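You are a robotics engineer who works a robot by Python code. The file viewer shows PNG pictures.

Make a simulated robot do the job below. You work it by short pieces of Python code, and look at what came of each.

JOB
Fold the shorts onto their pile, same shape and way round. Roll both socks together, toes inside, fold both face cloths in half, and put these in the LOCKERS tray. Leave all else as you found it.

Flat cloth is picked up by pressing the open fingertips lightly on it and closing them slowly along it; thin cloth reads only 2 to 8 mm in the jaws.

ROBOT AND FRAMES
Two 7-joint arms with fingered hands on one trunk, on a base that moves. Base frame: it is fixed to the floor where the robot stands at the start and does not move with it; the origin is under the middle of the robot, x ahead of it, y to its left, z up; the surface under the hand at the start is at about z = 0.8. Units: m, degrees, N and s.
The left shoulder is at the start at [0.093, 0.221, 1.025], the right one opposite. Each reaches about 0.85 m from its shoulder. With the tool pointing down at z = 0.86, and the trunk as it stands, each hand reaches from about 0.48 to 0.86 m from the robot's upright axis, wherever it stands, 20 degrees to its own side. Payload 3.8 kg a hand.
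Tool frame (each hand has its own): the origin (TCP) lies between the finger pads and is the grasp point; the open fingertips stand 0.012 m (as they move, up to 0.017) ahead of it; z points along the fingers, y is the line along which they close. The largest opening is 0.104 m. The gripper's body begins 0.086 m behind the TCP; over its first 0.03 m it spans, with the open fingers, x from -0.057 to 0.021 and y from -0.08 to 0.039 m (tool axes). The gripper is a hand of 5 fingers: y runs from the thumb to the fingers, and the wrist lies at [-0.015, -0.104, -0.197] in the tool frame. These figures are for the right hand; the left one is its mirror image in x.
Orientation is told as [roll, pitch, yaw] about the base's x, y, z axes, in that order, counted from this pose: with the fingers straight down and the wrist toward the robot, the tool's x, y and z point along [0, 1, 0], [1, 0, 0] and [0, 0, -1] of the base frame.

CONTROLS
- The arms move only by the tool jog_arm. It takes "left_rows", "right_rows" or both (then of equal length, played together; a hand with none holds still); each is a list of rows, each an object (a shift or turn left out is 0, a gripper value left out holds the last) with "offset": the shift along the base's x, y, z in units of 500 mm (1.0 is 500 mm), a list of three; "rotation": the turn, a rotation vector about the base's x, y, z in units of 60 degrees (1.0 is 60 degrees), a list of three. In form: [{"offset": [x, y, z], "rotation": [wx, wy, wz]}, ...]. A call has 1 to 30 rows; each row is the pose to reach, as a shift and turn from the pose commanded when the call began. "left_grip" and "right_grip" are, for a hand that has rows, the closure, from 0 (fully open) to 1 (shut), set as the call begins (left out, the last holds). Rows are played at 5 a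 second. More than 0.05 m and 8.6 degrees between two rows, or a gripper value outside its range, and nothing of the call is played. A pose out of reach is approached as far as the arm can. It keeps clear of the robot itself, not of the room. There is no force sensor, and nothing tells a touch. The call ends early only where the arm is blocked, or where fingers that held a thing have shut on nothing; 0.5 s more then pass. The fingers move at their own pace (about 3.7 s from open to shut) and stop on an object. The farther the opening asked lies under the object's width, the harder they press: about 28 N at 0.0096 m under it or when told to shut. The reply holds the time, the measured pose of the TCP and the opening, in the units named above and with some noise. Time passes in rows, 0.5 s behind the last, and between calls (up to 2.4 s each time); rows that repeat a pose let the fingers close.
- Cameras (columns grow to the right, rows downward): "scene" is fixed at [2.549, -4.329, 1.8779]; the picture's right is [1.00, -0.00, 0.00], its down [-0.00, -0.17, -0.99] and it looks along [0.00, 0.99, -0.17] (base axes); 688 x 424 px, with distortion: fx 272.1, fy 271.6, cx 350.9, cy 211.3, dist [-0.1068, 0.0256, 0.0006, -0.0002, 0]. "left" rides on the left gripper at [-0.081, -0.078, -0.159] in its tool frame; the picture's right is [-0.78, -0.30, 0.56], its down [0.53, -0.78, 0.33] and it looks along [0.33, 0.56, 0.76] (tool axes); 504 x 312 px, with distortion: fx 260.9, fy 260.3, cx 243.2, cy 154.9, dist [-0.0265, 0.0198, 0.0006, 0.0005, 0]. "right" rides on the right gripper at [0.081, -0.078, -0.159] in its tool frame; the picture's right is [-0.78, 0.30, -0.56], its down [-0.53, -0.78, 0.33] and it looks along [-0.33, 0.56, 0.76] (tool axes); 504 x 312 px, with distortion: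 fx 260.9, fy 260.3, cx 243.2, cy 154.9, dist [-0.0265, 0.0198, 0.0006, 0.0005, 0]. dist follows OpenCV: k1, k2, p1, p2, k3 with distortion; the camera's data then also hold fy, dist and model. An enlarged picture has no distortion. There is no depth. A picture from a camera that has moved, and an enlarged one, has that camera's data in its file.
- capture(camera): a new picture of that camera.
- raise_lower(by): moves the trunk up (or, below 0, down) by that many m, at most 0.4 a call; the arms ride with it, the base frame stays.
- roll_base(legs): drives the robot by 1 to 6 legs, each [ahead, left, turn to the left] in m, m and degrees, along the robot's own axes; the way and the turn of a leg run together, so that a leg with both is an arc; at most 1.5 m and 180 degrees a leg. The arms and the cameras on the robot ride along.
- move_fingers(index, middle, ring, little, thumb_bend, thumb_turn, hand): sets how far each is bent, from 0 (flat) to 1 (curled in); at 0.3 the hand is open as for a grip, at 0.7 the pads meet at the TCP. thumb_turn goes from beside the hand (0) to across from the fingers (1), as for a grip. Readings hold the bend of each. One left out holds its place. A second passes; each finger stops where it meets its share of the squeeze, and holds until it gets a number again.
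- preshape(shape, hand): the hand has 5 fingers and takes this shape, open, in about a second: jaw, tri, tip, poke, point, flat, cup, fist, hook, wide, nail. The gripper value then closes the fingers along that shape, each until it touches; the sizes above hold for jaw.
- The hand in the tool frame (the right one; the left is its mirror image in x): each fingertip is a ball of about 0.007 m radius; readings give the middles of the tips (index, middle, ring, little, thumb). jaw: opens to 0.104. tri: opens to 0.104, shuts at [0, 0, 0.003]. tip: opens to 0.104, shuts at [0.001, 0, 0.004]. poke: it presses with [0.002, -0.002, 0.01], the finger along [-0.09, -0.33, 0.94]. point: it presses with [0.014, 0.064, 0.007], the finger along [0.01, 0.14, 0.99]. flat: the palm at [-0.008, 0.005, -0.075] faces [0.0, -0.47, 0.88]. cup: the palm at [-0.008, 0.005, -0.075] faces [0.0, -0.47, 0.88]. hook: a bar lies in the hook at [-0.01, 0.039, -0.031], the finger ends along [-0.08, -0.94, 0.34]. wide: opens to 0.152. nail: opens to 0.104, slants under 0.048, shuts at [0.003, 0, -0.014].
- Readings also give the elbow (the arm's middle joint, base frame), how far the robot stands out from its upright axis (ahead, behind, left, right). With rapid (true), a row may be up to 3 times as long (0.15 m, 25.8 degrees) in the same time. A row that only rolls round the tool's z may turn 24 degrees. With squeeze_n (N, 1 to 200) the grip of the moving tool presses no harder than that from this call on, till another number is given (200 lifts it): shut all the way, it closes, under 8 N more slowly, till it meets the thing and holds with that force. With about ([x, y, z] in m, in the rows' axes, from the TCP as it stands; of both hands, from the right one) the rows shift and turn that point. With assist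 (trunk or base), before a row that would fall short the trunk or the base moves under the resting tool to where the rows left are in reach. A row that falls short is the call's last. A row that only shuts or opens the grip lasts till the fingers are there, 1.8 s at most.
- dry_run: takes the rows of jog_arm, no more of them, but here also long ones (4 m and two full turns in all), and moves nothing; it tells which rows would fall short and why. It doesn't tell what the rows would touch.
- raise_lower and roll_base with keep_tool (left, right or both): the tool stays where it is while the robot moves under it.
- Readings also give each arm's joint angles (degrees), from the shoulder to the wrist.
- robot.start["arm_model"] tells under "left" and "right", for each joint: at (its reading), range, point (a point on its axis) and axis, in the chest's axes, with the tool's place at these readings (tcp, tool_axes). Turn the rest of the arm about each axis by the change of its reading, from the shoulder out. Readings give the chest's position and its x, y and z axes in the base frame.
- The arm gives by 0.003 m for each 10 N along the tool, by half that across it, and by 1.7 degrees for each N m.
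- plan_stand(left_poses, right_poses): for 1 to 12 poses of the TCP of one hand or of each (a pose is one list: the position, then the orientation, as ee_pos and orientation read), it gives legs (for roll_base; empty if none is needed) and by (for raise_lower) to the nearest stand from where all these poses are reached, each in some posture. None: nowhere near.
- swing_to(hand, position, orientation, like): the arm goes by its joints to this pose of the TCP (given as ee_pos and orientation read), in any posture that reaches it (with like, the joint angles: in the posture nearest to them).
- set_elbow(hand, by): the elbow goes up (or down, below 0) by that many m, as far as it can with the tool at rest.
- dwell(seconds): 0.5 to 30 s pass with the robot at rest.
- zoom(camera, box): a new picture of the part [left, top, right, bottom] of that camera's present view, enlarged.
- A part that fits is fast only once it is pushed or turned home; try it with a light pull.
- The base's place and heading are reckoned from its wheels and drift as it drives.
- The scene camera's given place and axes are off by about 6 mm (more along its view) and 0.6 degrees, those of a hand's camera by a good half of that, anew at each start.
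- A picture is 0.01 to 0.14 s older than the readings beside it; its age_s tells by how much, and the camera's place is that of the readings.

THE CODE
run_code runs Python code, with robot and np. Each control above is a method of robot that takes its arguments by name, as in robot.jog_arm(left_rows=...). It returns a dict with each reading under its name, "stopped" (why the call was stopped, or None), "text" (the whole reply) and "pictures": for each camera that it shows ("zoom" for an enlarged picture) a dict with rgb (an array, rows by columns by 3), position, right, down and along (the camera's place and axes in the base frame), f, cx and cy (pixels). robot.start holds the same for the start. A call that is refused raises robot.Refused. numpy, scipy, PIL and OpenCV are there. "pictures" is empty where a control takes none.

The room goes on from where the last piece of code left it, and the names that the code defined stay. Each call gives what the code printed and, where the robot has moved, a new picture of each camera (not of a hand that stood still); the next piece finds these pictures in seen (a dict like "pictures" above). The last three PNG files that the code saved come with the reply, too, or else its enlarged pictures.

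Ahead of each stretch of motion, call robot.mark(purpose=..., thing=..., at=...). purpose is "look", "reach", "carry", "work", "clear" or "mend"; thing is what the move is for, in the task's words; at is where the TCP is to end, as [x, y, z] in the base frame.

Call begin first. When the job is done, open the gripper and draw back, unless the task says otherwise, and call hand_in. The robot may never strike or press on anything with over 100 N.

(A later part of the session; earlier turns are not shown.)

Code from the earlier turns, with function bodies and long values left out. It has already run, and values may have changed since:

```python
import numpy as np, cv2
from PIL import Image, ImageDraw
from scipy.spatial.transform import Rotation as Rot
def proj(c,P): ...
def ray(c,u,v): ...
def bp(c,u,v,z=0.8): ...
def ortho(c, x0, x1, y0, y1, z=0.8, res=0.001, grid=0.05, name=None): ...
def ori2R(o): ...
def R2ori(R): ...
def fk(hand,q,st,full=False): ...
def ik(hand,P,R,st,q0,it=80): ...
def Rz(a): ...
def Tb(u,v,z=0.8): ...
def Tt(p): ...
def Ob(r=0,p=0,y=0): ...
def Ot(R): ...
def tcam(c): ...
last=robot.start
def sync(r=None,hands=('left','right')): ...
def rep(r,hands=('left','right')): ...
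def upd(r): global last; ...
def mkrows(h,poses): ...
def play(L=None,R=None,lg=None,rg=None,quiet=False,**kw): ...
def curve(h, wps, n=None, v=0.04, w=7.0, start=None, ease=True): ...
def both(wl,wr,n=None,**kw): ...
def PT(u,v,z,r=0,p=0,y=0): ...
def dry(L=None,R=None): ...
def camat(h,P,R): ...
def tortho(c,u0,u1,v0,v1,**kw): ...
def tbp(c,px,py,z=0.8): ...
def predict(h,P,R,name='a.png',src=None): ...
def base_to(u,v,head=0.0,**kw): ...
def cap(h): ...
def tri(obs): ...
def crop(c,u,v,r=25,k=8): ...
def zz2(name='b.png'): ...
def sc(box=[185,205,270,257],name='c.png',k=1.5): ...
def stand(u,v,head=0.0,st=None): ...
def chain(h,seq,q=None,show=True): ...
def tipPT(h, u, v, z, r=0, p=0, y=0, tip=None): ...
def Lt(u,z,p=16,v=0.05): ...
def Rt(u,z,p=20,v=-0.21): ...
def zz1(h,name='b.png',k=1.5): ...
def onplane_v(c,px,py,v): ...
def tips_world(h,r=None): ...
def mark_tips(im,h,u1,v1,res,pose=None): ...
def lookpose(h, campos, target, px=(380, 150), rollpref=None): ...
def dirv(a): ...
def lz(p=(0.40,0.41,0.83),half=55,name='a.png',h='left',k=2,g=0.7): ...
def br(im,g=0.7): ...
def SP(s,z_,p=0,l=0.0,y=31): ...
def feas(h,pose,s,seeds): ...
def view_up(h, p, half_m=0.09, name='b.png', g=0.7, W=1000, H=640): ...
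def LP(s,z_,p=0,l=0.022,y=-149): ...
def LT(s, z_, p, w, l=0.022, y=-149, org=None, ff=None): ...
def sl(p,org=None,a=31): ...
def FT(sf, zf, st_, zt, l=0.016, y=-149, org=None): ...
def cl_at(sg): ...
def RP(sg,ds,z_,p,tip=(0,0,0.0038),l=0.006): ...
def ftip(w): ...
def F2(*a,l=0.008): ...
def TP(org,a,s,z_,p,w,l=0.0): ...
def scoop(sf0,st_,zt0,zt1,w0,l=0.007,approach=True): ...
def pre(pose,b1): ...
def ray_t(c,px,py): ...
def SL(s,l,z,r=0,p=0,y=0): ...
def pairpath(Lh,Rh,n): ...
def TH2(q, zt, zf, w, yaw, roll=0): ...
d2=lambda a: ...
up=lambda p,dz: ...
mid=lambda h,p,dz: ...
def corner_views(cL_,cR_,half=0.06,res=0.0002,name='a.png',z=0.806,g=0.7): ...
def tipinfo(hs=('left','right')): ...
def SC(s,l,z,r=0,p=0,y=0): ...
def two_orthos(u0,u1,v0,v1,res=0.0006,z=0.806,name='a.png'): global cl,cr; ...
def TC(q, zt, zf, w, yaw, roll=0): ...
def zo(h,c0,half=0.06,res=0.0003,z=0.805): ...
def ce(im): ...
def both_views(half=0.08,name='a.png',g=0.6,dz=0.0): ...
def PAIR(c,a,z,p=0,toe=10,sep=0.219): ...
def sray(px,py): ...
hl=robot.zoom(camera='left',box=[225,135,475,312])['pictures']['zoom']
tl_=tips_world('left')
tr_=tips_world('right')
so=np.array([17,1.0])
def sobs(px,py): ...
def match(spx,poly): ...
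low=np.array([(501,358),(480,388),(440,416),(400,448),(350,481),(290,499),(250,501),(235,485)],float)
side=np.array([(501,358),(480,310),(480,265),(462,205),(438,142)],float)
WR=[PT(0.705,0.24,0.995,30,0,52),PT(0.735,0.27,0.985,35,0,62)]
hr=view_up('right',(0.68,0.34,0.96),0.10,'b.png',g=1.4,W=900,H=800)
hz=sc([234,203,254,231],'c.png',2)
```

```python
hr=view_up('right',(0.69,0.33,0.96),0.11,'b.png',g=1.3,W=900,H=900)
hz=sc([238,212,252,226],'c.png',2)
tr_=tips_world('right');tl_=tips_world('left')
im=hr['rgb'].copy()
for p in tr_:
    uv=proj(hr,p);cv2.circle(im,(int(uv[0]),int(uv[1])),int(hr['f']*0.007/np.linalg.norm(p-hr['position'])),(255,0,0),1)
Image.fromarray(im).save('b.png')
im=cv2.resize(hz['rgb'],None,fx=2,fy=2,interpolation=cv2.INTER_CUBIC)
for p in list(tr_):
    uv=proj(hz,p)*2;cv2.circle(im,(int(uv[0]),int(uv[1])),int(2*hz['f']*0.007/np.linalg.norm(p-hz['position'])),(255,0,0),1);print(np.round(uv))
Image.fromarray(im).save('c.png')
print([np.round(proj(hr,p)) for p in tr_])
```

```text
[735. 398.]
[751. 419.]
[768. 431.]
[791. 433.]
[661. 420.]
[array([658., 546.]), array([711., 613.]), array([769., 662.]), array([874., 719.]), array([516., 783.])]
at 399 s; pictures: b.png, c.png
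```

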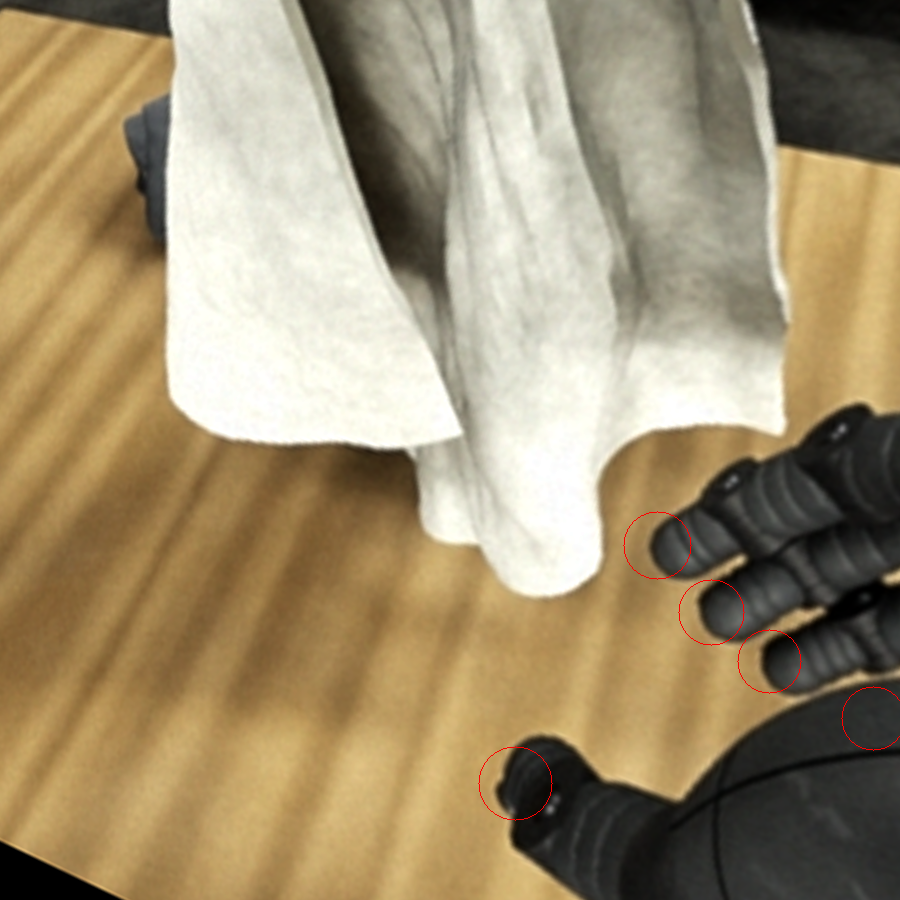

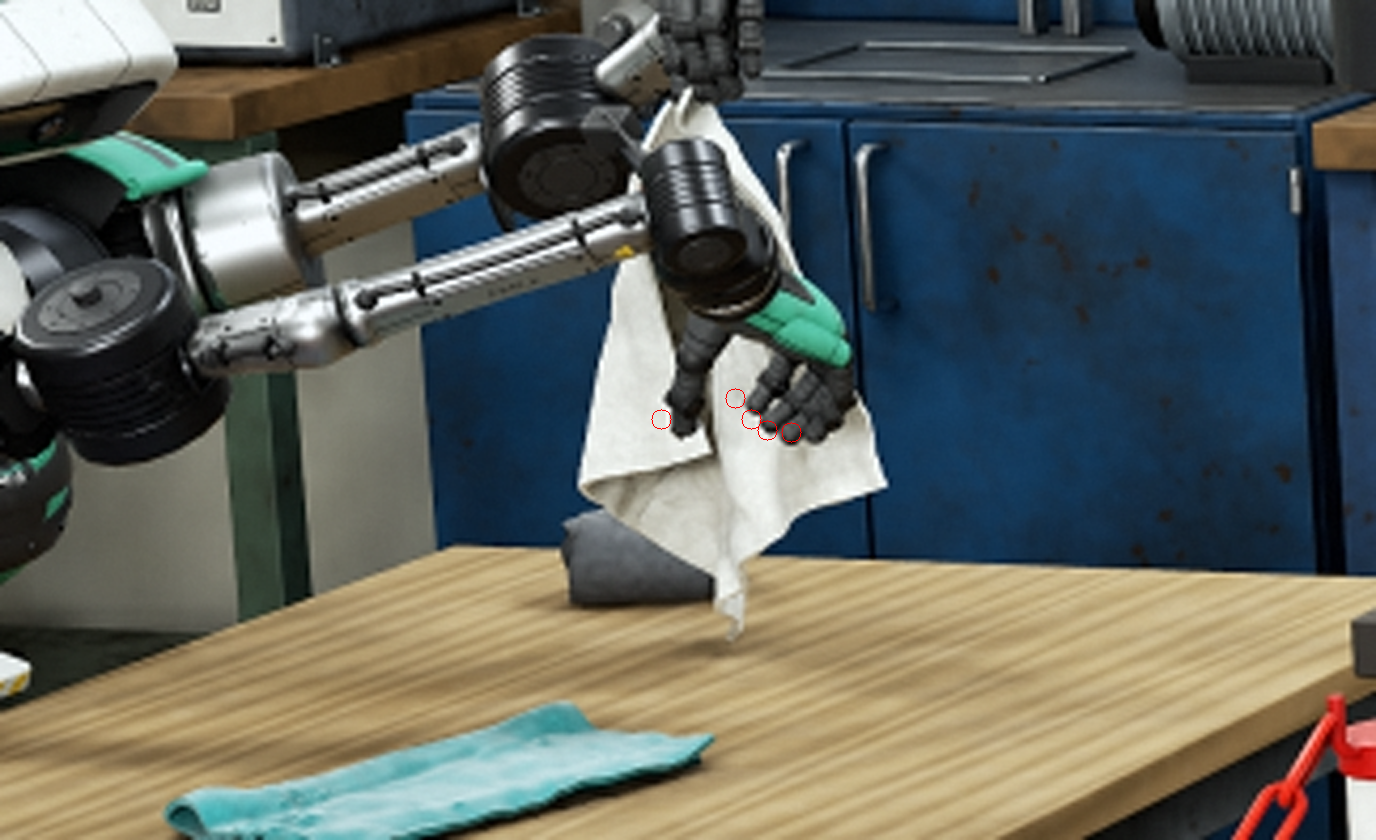

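```python
so=np.array([22.5,4.5]);ro=np.array([20,-3.5])
def robs(px,py): return (hr,px-ro[0],py-ro[1])
print('corner',tri([sobs(714,454),robs(463,434)]))
low=np.array([(463,434),(400,447),(330,442),(230,438),(190,420),(170,395)],float)-ro
side=np.array([(463,434),(435,360),(395,280),(360,200),(335,110),(305,20)],float)-ro
for s_ in [(690,460),(660,468),(620,476)]: print(s_,match(s_,low))
for s_ in [(707,430),(700,405),(680,350)]: print(s_,match(s_,side))
print('far corner',tri([sobs(887,486),robs(783,433)]))
print('lobe bottom',tri([sobs(762,553),robs(545,596)]), tri([sobs(745,562),robs(545,596)]))
lobeL=np.array([(480,545),(465,440),(450,330),(445,250),(452,150)],float)-ro
for s_ in [(728,510),(718,460),(712,410)]: print('lobe left',s_,match(s_,lobeL))
```

```text
corner (array([0.6837, 0.3432, 0.9444]), [array([ 1.2, -0.4]), array([-6.1,  2.8])])
(690, 460) (array([0.668, 0.34 , 0.94 ]), np.float64(0.4))
(660, 468) (array([0.647, 0.341, 0.934]), np.float64(0.3))
(620, 476) (array([0.62 , 0.341, 0.929]), np.float64(1.2))
(707, 430) (array([0.685, 0.331, 0.961]), np.float64(11.5))
(700, 405) (array([0.689, 0.318, 0.98 ]), np.float64(8.4))
(680, 350) (array([0.671, 0.331, 1.011]), np.float64(14.2))
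far corner (array([0.7735, 0.3819, 0.9187]), [array([ 0.2, -0.3]), array([-2. ,  1.4])])
lobe bottom (array([0.7135, 0.3334, 0.8842]), [array([-1. ,  0.3]), array([ 2.8, -1.3])]) (array([0.7089, 0.3317, 0.8806]), [array([ 3.5, -1.2]), array([-13.4,   6.3])])
lobe left (728, 510) (array([0.689, 0.342, 0.909]), np.float64(0.3))
lobe left (718, 460) (array([0.689, 0.335, 0.942]), np.float64(0.6))
lobe left (712, 410) (array([0.685, 0.338, 0.973]), np.float64(0.4))
at 399 s; pictures: none, as the robot has not moved
```

```python
low=np.array([(783,433),(740,426),(690,425),(640,435),(610,458),(598,495),(602,550)],float)-ro
side=np.array([(783,433),(783,360),(788,315),(778,250),(773,120),(750,10)],float)-ro
for s_ in [(865,495),(840,503),(815,511),(795,521),(785,537)]: print('low',s_,match(s_,low))
for s_ in [(880,460),(874,430),(866,398)]: print('side',s_,match(s_,side))
for u_,v_,rl,p_,yw in [(0.61,0.345,2,-16,-125),(0.61,0.345,2,-22,-125),(0.61,0.345,6,-22,-120),(0.61,0.345,6,-25,-110)]:
    L=curve('left',[PT(u_,v_,1.172,rl,p_,yw)],n=10)
    print(u_,v_,rl,p_,yw,robot.dry_run(left_rows=mkrows('left',L))['text'][:200].split('\n')[0])
```

```text
low (865, 495) (array([0.755, 0.387, 0.911]), np.float64(0.3))
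low (840, 503) (array([0.739, 0.386, 0.906]), np.float64(0.1))
low (815, 511) (array([0.727, 0.377, 0.902]), np.float64(0.5))
low (795, 521) (array([0.724, 0.357, 0.9  ]), np.float64(0.5))
low (785, 537) (array([0.724, 0.345, 0.892]), np.float64(13.5))
side (880, 460) (array([0.77 , 0.38 , 0.935]), np.float64(0.7))
side (874, 430) (array([0.766, 0.383, 0.953]), np.float64(0.6))
side (866, 398) (array([0.761, 0.385, 0.973]), np.float64(0.2))
0.61 0.345 2 -16 -125 every row is in reach
0.61 0.345 2 -22 -125 every row is in reach
0.61 0.345 6 -22 -120 every row is in reach
0.61 0.345 6 -25 -110 every row is in reach
at 399 s; pictures: scene
```

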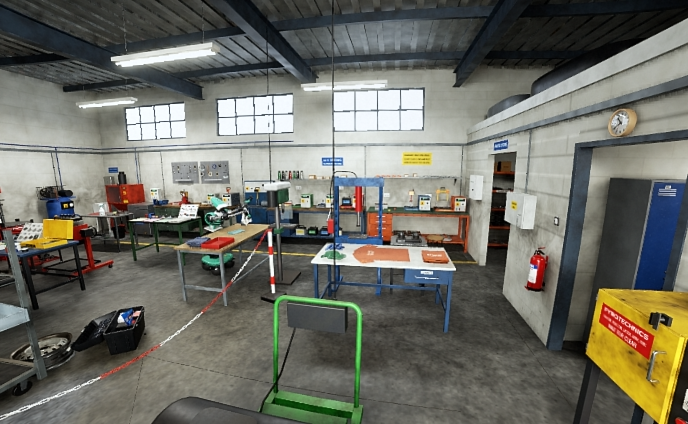

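```python
L,R=both([PT(0.615,0.35,1.172,2,-17,-125)],[PT(0.742,0.295,0.968,35,0,62)],n=11)
t=robot.dry_run(left_rows=mkrows('left',L+[L[-1]]),right_rows=mkrows('right',R+[PT(0.697,0.336,0.943,35,0,62)]))['text'];print(t[:220])
if 'every row is in reach' in t:
    robot.mark(purpose='reach',thing='white face cloth',at=Tb(0.697,0.336,0.943).tolist())
    play(L,R,rg=1-0.045/0.104)
    print(last['left_fingertips'])
```

```text
every row is in reach
left fingertips at the last pose, as now bent (base frame): [[0.648, 0.262, 1.169], [0.668, 0.256, 1.17], [0.678, 0.243, 1.173], [0.69, 0.234, 1.186], [0.658, 0.26, 1.171]]
right fingertips at the l
t=401.6 stop=None
  left uvz=[0.615  0.3503 1.1715] ori=[   2.   -17.3 -125.1] w=0.0000 d=[ 0.   0.3 -0.5] q=[ 123   26  -55   54  139 -115  -57]
  right uvz=[0.7398 0.295  0.9676] ori=[35.  -0.1 62.1] w=0.0429 d=[-2.2  0.  -0.4] q=[112  -6 -60  14 111 -93 -27]
  base uv=[0.116 0.264] head=-3.0 chest=[0.17  0.262 1.035]
[[-0.0066, 0.0048, 0.0053], [0.0119, -0.0035, 0.0021], [0.0285, 0.0003, 0.0003], [0.0432, 0.0022, -0.0118], [0.0017, 0.0007, 0.0011]]
at 402 s; pictures: scene, right, left
```

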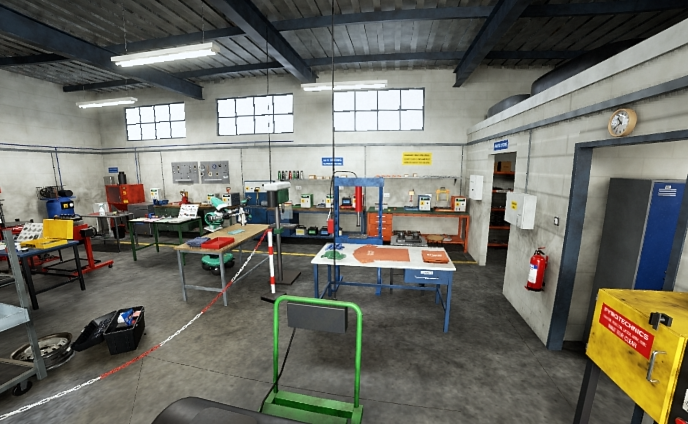

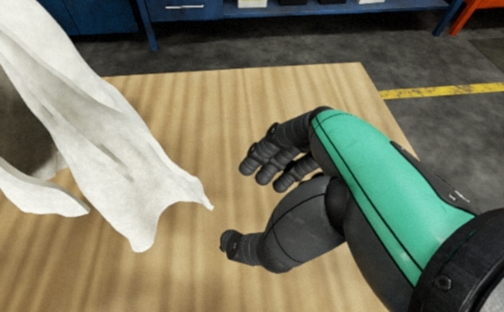

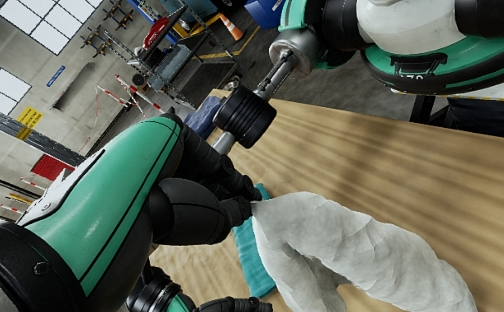

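```python
def marked(center,half=0.09,box=[238,212,252,226]):
    global hr,hz
    hr=view_up('right',center,half,None,g=1.3,W=900,H=900)
    hz=sc(box,'c.png',2)
    tr_=tips_world('right');im=hr['rgb'].copy()
    for p in tr_:
        uv=proj(hr,p);cv2.circle(im,(int(uv[0]),int(uv[1])),int(hr['f']*0.007/np.linalg.norm(p-hr['position'])),(255,0,0),1)
    Image.fromarray(im).save('b.png')
    print([np.round(proj(hz,p)*2) for p in tr_]);print([np.round(proj(hr,p)) for p in tr_])
marked((0.715,0.32,0.945))
```

```text
[array([772., 420.]), array([789., 438.]), array([803., 449.]), array([826., 454.]), array([689., 441.])]
[array([625., 384.]), array([691., 444.]), array([754., 496.]), array([857., 544.]), array([473., 675.])]
at 403 s; pictures: c.png, b.png
```

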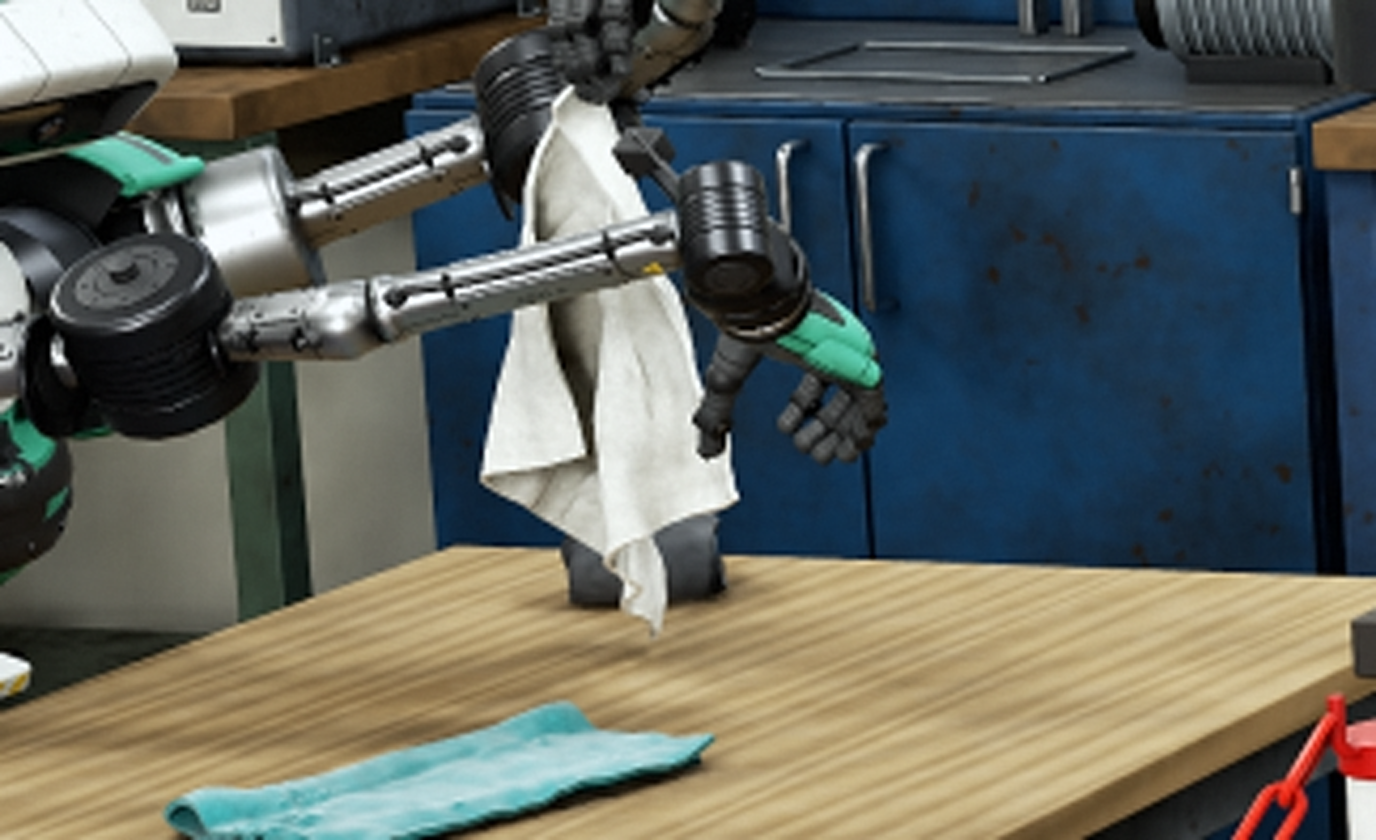

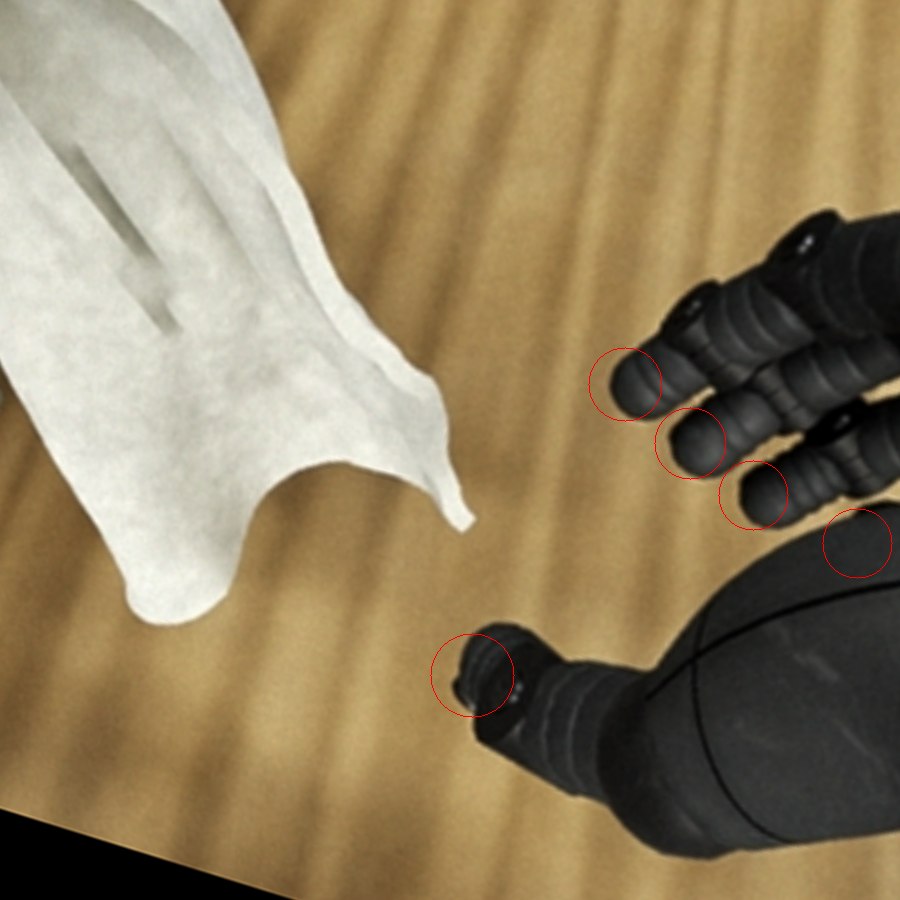

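```python
so=np.array([20.5,4]);ro=np.array([19,-4])
print('corner',tri([sobs(738,497),robs(468,526)]))
low=np.array([(462,530),(430,490),(390,473),(340,462),(290,470),(255,505),(235,580)],float)-ro
side=np.array([(472,520),(450,450),(438,385),(390,335),(345,290),(290,170),(225,0)],float)-ro
for s_ in [(720,507),(700,513),(675,521),(655,532)]: print('low',s_,match(s_,low))
for s_ in [(734,470),(731,440),(703,385),(690,330)]: print('side',s_,match(s_,side))
print('lobe',tri([sobs(608,560),robs(170,624)]))
```

```text
corner (array([0.7153, 0.3117, 0.9241]), [array([ 0.1, -0. ]), array([-1.5,  0.8])])
low (720, 507) (array([0.693, 0.329, 0.914]), np.float64(0.5))
low (700, 513) (array([0.678, 0.331, 0.909]), np.float64(0.7))
low (675, 521) (array([0.666, 0.323, 0.905]), np.float64(0.5))
low (655, 532) (array([0.663, 0.305, 0.902]), np.float64(1.0))
side (734, 470) (array([0.717, 0.306, 0.942]), np.float64(0.2))
side (731, 440) (array([0.697, 0.34 , 0.953]), np.float64(0.2))
side (703, 385) (array([0.692, 0.321, 0.991]), np.float64(17.8))
side (690, 330) (array([0.698, 0.3  , 1.03 ]), np.float64(12.0))
lobe (array([0.6416, 0.2949, 0.8859]), [array([3.5, 0.2]), array([-17.5,   6.2])])
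at 403 s; pictures: none, as the robot has not moved
```

```python
R=curve('right',[PT(0.723,0.310,0.946,35,0,58),PT(0.697,0.329,0.936,35,0,56)],n=5)
play(R=R,rg=1-0.038/0.104,quiet=True)
play(R=[R[-1]],rg=1.0)
print(last['right_fingertips'])
view_up('right',(0.70,0.325,0.94),0.08,'b.png',g=1.0,W=900,H=700)
hz=sc([238,212,252,226],'c.png',1.5)
```

```text
t=406.2 stop=None
  right uvz=[0.6961 0.3295 0.936 ] ori=[34.9  0.1 56. ] w=0.0000 d=[-0.9  0.5  0. ] q=[100  12 -64  60 109 -76  -2]
  base uv=[0.116 0.264] head=-3.0 chest=[0.169 0.262 1.036]
[[0.0071, 0.0037, 0.0038], [-0.0119, 0.0024, 0.0039], [-0.0268, 0.0, 0.0011], [-0.0419, 0.0017, -0.0119], [0.0007, -0.0087, 0.0041]]
at 407 s; pictures: scene, right, b.png, c.png
```

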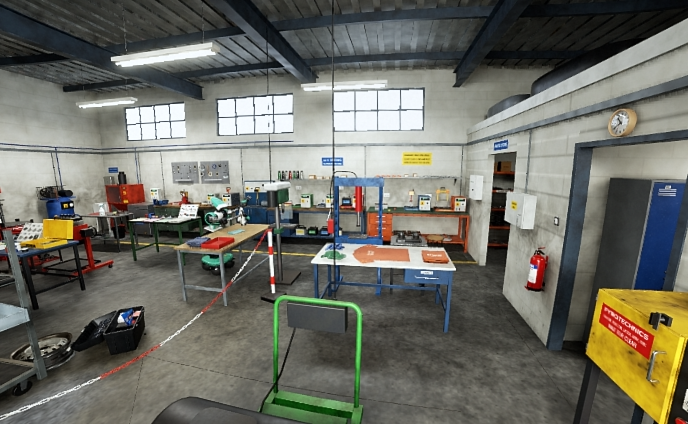

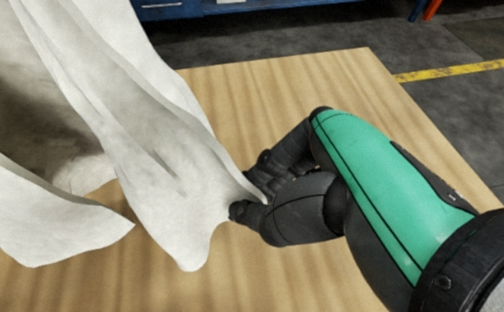

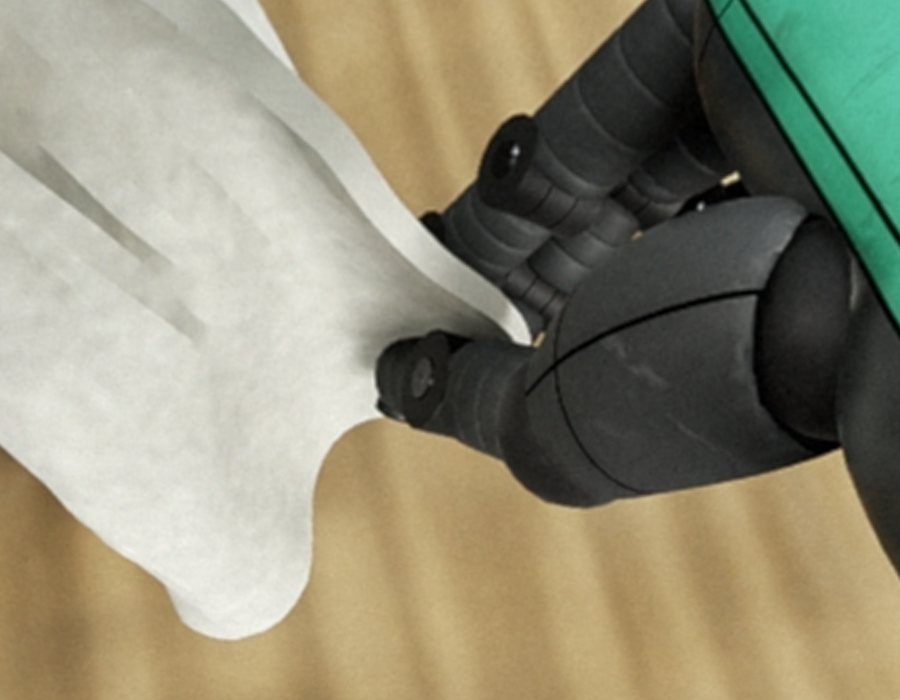

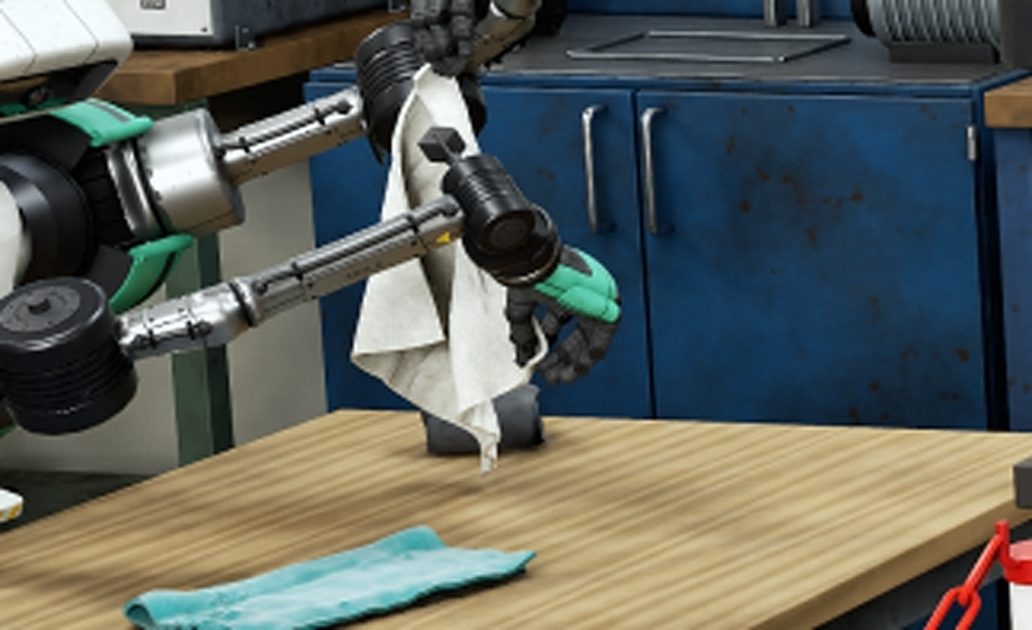

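```python
A0=8.0
Lh=SL(0.67,0.132,1.085,16,-14,-90);Rh=SL(0.67,-0.095,1.078,0,-12,15)
L,R=pairpath(Lh,Rh,16)
WL2=[SL(0.63,0.132,1.04,14,-14,-90),SL(0.535,0.132,0.925,12,-12,-88),SL(0.445,0.132,0.824,8,-8,-85)]
WR2=[SL(0.632,-0.095,1.034,0,-12,17),SL(0.54,-0.095,0.922,0,-12,20),SL(0.452,-0.095,0.826,0,-10,24)]
L2=curve('left',WL2,n=13,start=L[-1]);R2=curve('right',WR2,n=13,start=R[-1])
dry(L+L2,R+R2)
for a,b in list(zip(L+L2,R+R2))[::2]:
    ca=a[0]+a[1]@np.array([-0.081,-0.078,-0.159]);cb=b[0]+b[1]@np.array([0.081,-0.078,-0.159])
    print(np.round(Tt(a[0]),3),np.round(Tt(b[0]),3),round(np.linalg.norm(a[0]-b[0]),3),round(np.linalg.norm(ca-cb),3),round(np.linalg.norm(cb-a[0]),3))
print(max(np.degrees(Rot.from_matrix(L[i+1][1]@L[i][1].T).magnitude()) for i in range(len(L)-1)),max(np.degrees(Rot.from_matrix(R[i+1][1]@R[i][1].T).magnitude()) for i in range(len(L)-1)))
```

```text
every row is in reach
left fingertips at the last pose, as now bent (base frame): [[0.59, 0.372, 0.819], [0.608, 0.382, 0.824], [0.624, 0.381, 0.828], [0.637, 0.382, 0.842], [0.598, 0.377, 0.824]]
right fingertips at the last pose, as now bent (base frame): [[0.604, 0.159, 0.823], [0.61, 0.141, 0.822], [0.613, 0.126, 0.825], [0.619, 0.113, 0.838], [0.595, 0.149, 0.822]]
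[0.621 0.356 1.173] [0.702 0.326 0.943] 0.246 0.316 0.129
[0.634 0.371 1.175] [0.713 0.318 0.958] 0.237 0.319 0.131
[0.65  0.392 1.174] [0.727 0.307 0.978] 0.227 0.324 0.143
[0.671 0.418 1.168] [0.743 0.292 1.002] 0.22 0.328 0.166
[0.695 0.444 1.151] [0.758 0.277 1.028] 0.217 0.328 0.196
[0.718 0.464 1.129] [0.771 0.267 1.049] 0.219 0.32 0.223
[0.738 0.477 1.108] [0.781 0.264 1.065] 0.222 0.307 0.241
[0.754 0.485 1.092] [0.789 0.263 1.074] 0.225 0.293 0.251
[0.749 0.486 1.071] [0.781 0.262 1.064] 0.227 0.287 0.256
[0.72  0.482 1.038] [0.753 0.258 1.032] 0.227 0.291 0.258
[0.683 0.477 0.993] [0.718 0.253 0.988] 0.227 0.29 0.26
[0.64  0.471 0.94 ] [0.677 0.247 0.937] 0.227 0.29 0.263
[0.598 0.465 0.891] [0.636 0.241 0.89 ] 0.227 0.288 0.267
[0.565 0.46  0.853] [0.603 0.236 0.854] 0.227 0.286 0.27
[0.538 0.457 0.824] [0.577 0.233 0.826] 0.227 0.284 0.272
3.929412285284638 4.163841639183535
at 409 s; pictures: scene
```

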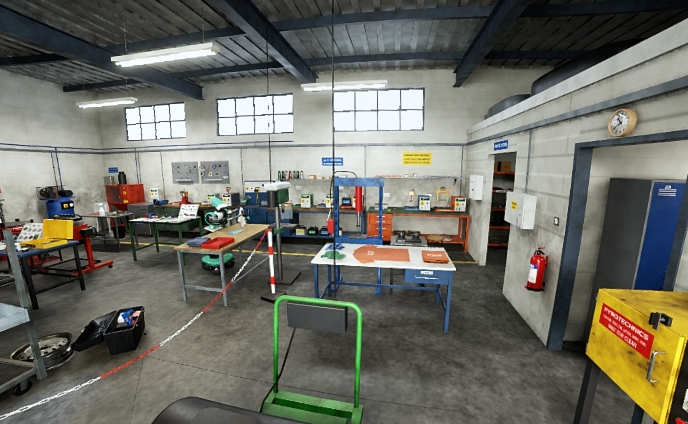

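```python
Lh=SL(0.68,0.128,1.085,16,-14,-90);Rh=SL(0.68,-0.099,1.078,0,-12,15)
L,R=pairpath(Lh,Rh,16)
t=robot.dry_run(left_rows=mkrows('left',L),right_rows=mkrows('right',R))['text'];print(t[:200])
if 'every row is in reach' in t:
    robot.mark(purpose='work',thing='white face cloth',at=Rh[0].tolist())
    play(L,R)
    print(last['left_fingertips'][4],last['right_fingertips'][4])
    z=sc([236,203,264,231],'c.png',1.5)
```

```text
every row is in reach
left fingertips at the last pose, as now bent (base frame): [[0.826, 0.367, 1.08], [0.843, 0.377, 1.086], [0.858, 0.376, 1.093], [0.869, 0.378, 1.109], [0.833, 0.373, 1.085]]
rig
t=412.7 stop=None
  left uvz=[0.7709 0.4858 1.0852] ori=[ 16.  -14.1 -82.1] w=0.0000 d=[-0.7  0.4  0.2] q=[116  49 -61  63 117 -85 -60]
  right uvz=[0.802  0.2614 1.0778] ori=[  0.1 -12.   23. ] w=0.0000 d=[-1.1  0.8 -0.2] q=[124  15 -76  66  76 -70  28]
  base uv=[0.116 0.264] head=-3.0 chest=[0.17  0.262 1.035]
[0.0008, 0.0008, 0.0006] [0.0021, -0.0075, 0.0033]
at 413 s; pictures: scene, right, left, c.png
```

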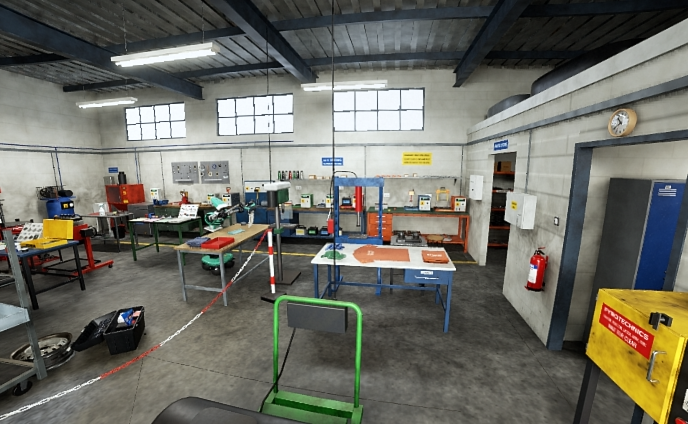

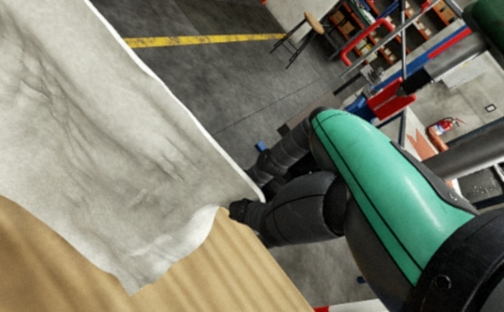

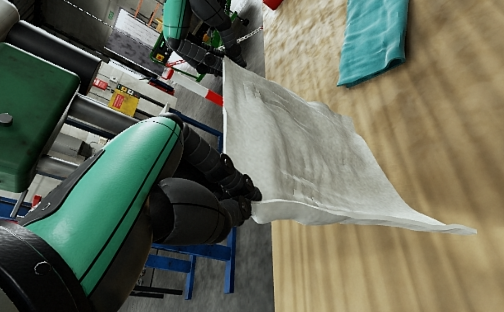

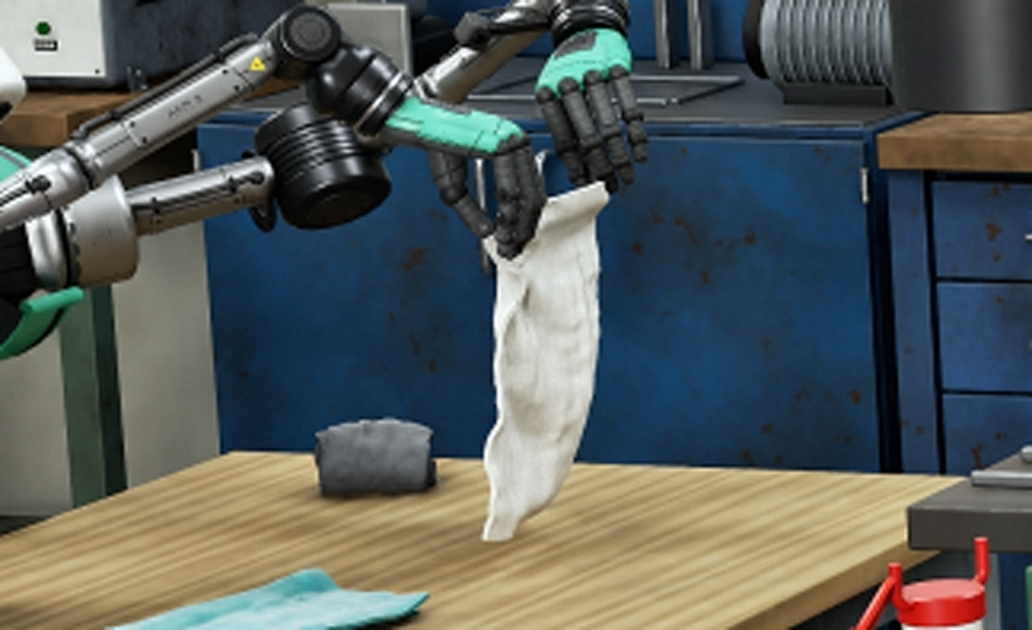

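```python
z=sc([240,205,258,231],'c.png',1.7)
cl=cap('left');cr=cap('right')
Image.fromarray(np.hstack([cv2.resize(cl['rgb'],None,fx=1.4,fy=1.4),cv2.resize(cr['rgb'],None,fx=1.4,fy=1.4)])).save('a.png')
```

```text
at 416 s; pictures: c.png, a.png
```

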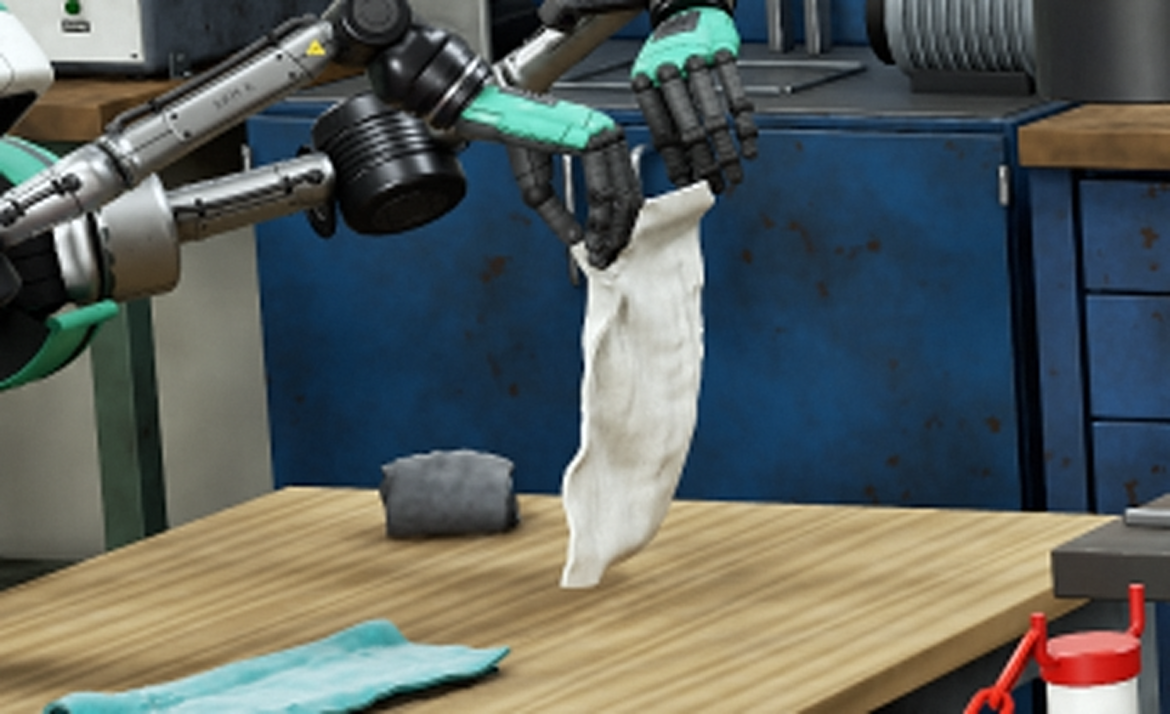

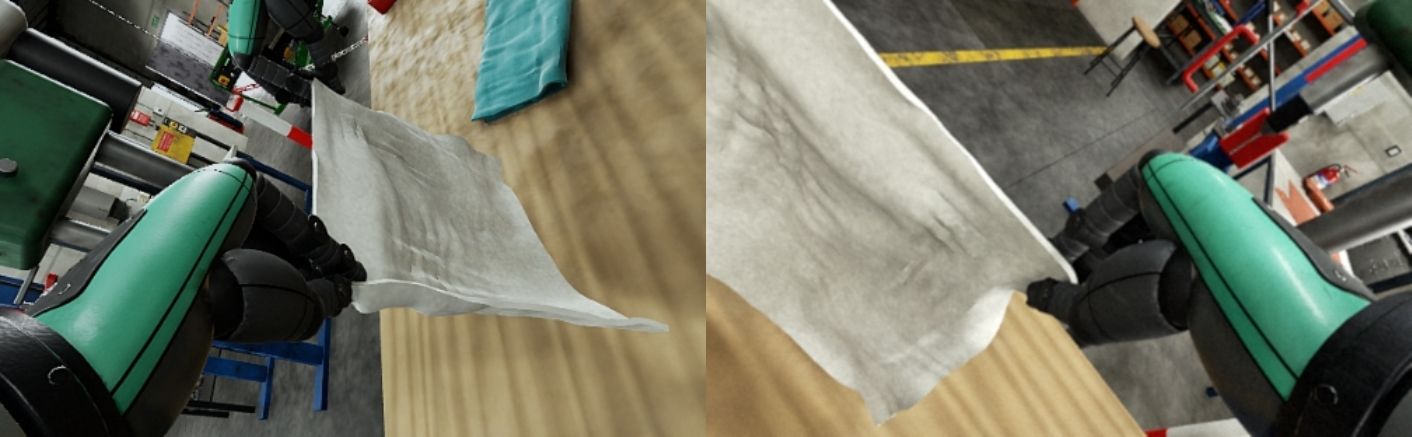

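```python
WL=[SL(0.59,0.122,1.092,8,-14,-90),SL(0.505,0.118,1.085,2,-14,-90),SL(0.53,0.118,1.035,4,-14,-90),SL(0.615,0.118,0.925,6,-12,-90),SL(0.70,0.118,0.824,8,-8,-88)]
WR=[SL(0.59,-0.107,1.085,0,-6,15),SL(0.505,-0.113,1.078,0,-2,15),SL(0.53,-0.113,1.03,0,0,15),SL(0.615,-0.113,0.922,0,4,12),SL(0.695,-0.113,0.826,0,8,10)]
La,Ra=both(WL[:2],WR[:2],n=9)
Lb=curve('left',WL[2:],n=15,start=La[-1]);Rb_=curve('right',WR[2:],n=15,start=Ra[-1])
L=La+Lb;R=Ra+Rb_
print(np.round([np.linalg.norm(a[0]-b[0]) for a,b in zip(L,R)],3))
t=robot.dry_run(left_rows=mkrows('left',L),right_rows=mkrows('right',R))['text'];print(t[:400])
if 'every row is in reach' in t:
    robot.mark(purpose='work',thing='white face cloth',at=WR[-1][0].tolist())
    play(L,R)
    print(last['left_fingertips'][4],last['right_fingertips'][4])
    z=sc([230,210,264,236],'c.png',1.7)
```

```text
[0.227 0.228 0.228 0.229 0.229 0.23  0.23  0.231 0.231 0.231 0.231 0.231
 0.231 0.231 0.231 0.231 0.231 0.231 0.231 0.231 0.231 0.231 0.231 0.231]
every row is in reach
left fingertips at the last pose, as now bent (base frame): [[0.845, 0.357, 0.819], [0.863, 0.367, 0.824], [0.879, 0.365, 0.828], [0.892, 0.366, 0.842], [0.852, 0.363, 0.824]]
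right fingertips at the last pose, as now bent (base frame): [[0.847, 0.14, 0.82], [0.849, 0.121, 0.822], [0.85, 0.106, 0.825], [0.856, 0.092, 0.837], [0.838, 0.134, 0.824]]
t=421.5 stop=None
  left uvz=[0.792  0.4783 0.8249] ori=[  7.8  -8.2 -80.2] w=0.0000 d=[-0.7  0.   0.9] q=[ 93  50 -69  66 116 -69 -71]
  right uvz=[0.8183 0.2496 0.8261] ori=[-0.3  8.  18.2] w=0.0000 d=[-1.6  0.8  0.1] q=[106   8 -86  53  75 -66  26]
  base uv=[0.116 0.264] head=-3.0 chest=[0.169 0.262 1.035]
[0.0008, 0.0008, 0.0006] [0.0021, -0.0062, 0.0028]
at 422 s; pictures: scene, right, left, c.png
```

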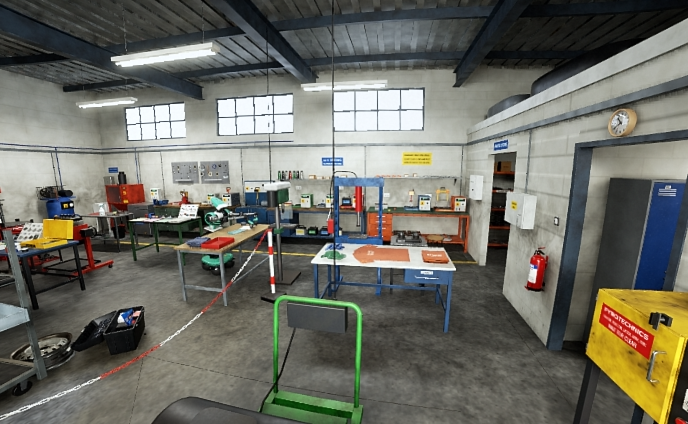

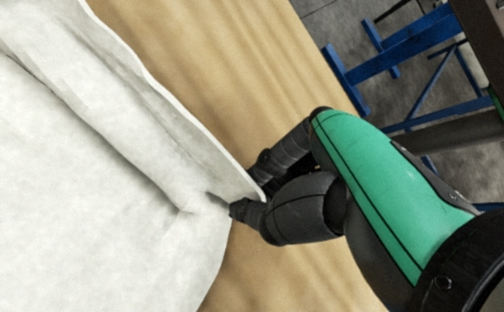

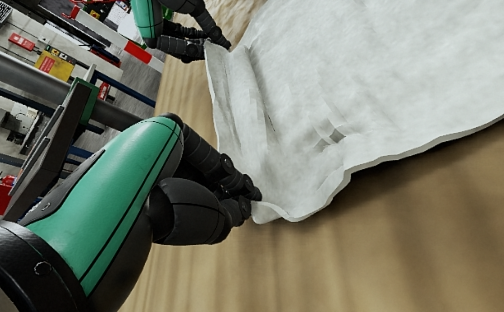

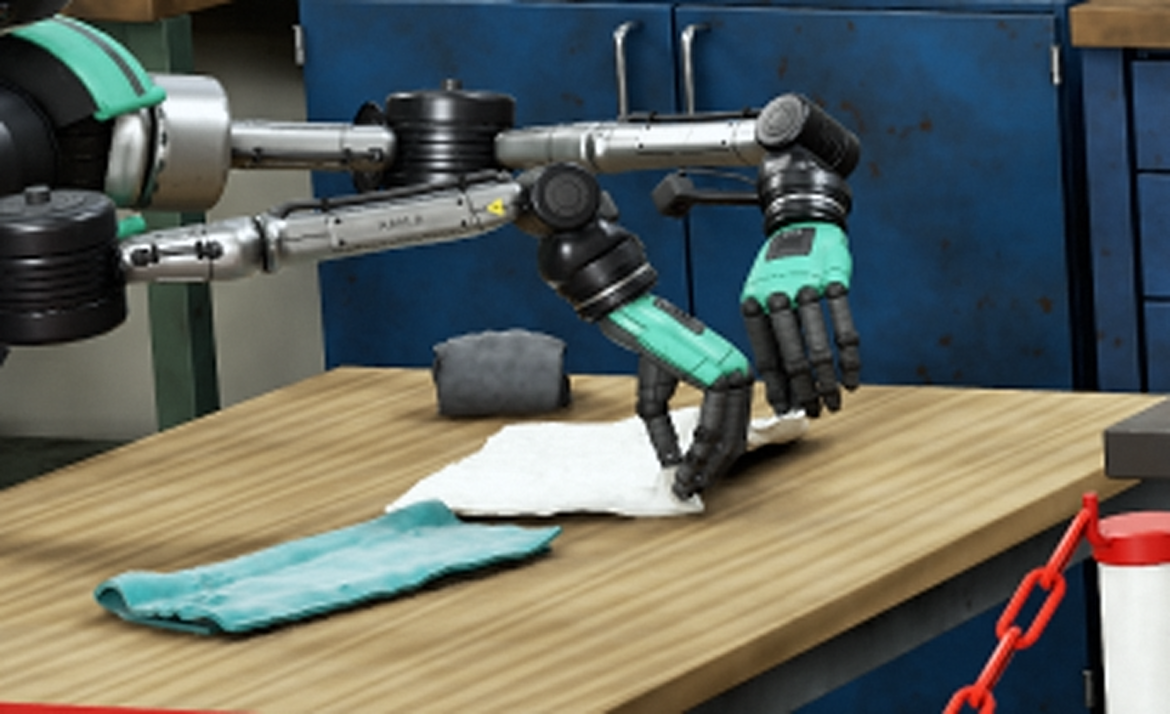

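```python
L1,R1=both([SL(0.724,0.122,0.823,10,-8,-86)],[SL(0.718,-0.115,0.825,0,8,10)],n=4)
L2=curve('left',[SL(0.728,0.126,0.826,10,-8,-86),SL(0.732,0.130,0.834,10,-8,-86)],n=5,start=L1[-1],ease=False)
R2=curve('right',[SL(0.724,-0.117,0.827,0,7,10),SL(0.728,-0.119,0.835,0,5,10)],n=5,start=R1[-1],ease=False)
L3=curve('left',[SL(0.72,0.13,0.885,8,-6,-75),SL(0.64,0.12,0.935,3,2,-45),SL(0.54,0.112,0.945,0,10,-14)],n=14,start=L2[-1])
R3=curve('right',[SL(0.72,-0.118,0.885,0,4,10),SL(0.64,-0.118,0.935,0,6,12),SL(0.54,-0.118,0.945,0,10,14)],n=14,start=R2[-1])
print(len(L3),len(R3))
t=robot.dry_run(left_rows=mkrows('left',L1+L2+L3),right_rows=mkrows('right',R1+R2+R3))['text'];print(t[:400])
if 'every row is in reach' in t:
    robot.mark(purpose='work',thing='white face cloth',at=R1[-1][0].tolist())
    play(L1,R1,quiet=True)
    robot.mark(purpose='clear',thing='white face cloth',at=R3[-1][0].tolist())
    g=1-0.05/0.104
    play(L2+L3,R2+R3,lg=g,rg=g)
    z=sc([230,210,264,236],'c.png',1.7)
    two_orthos(0.50,0.90,0.15,0.55)
```

```text
14 14
every row is in reach
left fingertips at the last pose, as now bent (base frame): [[0.694, 0.35, 0.94], [0.691, 0.37, 0.944], [0.698, 0.385, 0.945], [0.705, 0.399, 0.957], [0.692, 0.359, 0.944]]
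right fingertips at the last pose, as now bent (base frame): [[0.692, 0.136, 0.939], [0.693, 0.116, 0.941], [0.697, 0.102, 0.944], [0.704, 0.088, 0.956], [0.684, 0.128, 0.943]]
t=427.0 stop=None
  left uvz=[0.6345 0.4505 0.9454] ori=[-0.3  9.9 -6. ] w=0.0505 d=[-0.7  0.4  0.4] q=[118  65 -79 118  84 -89  50]
  right uvz=[0.666  0.2219 0.9447] ori=[-0.2 10.  22.2] w=0.0502 d=[-1.2 -0.4 -0.3] q=[118  30 -81  97  83 -83  42]
  base uv=[0.116 0.264] head=-3.0 chest=[0.169 0.262 1.035]
at 427 s; pictures: scene, right, left, c.png, a.png
```

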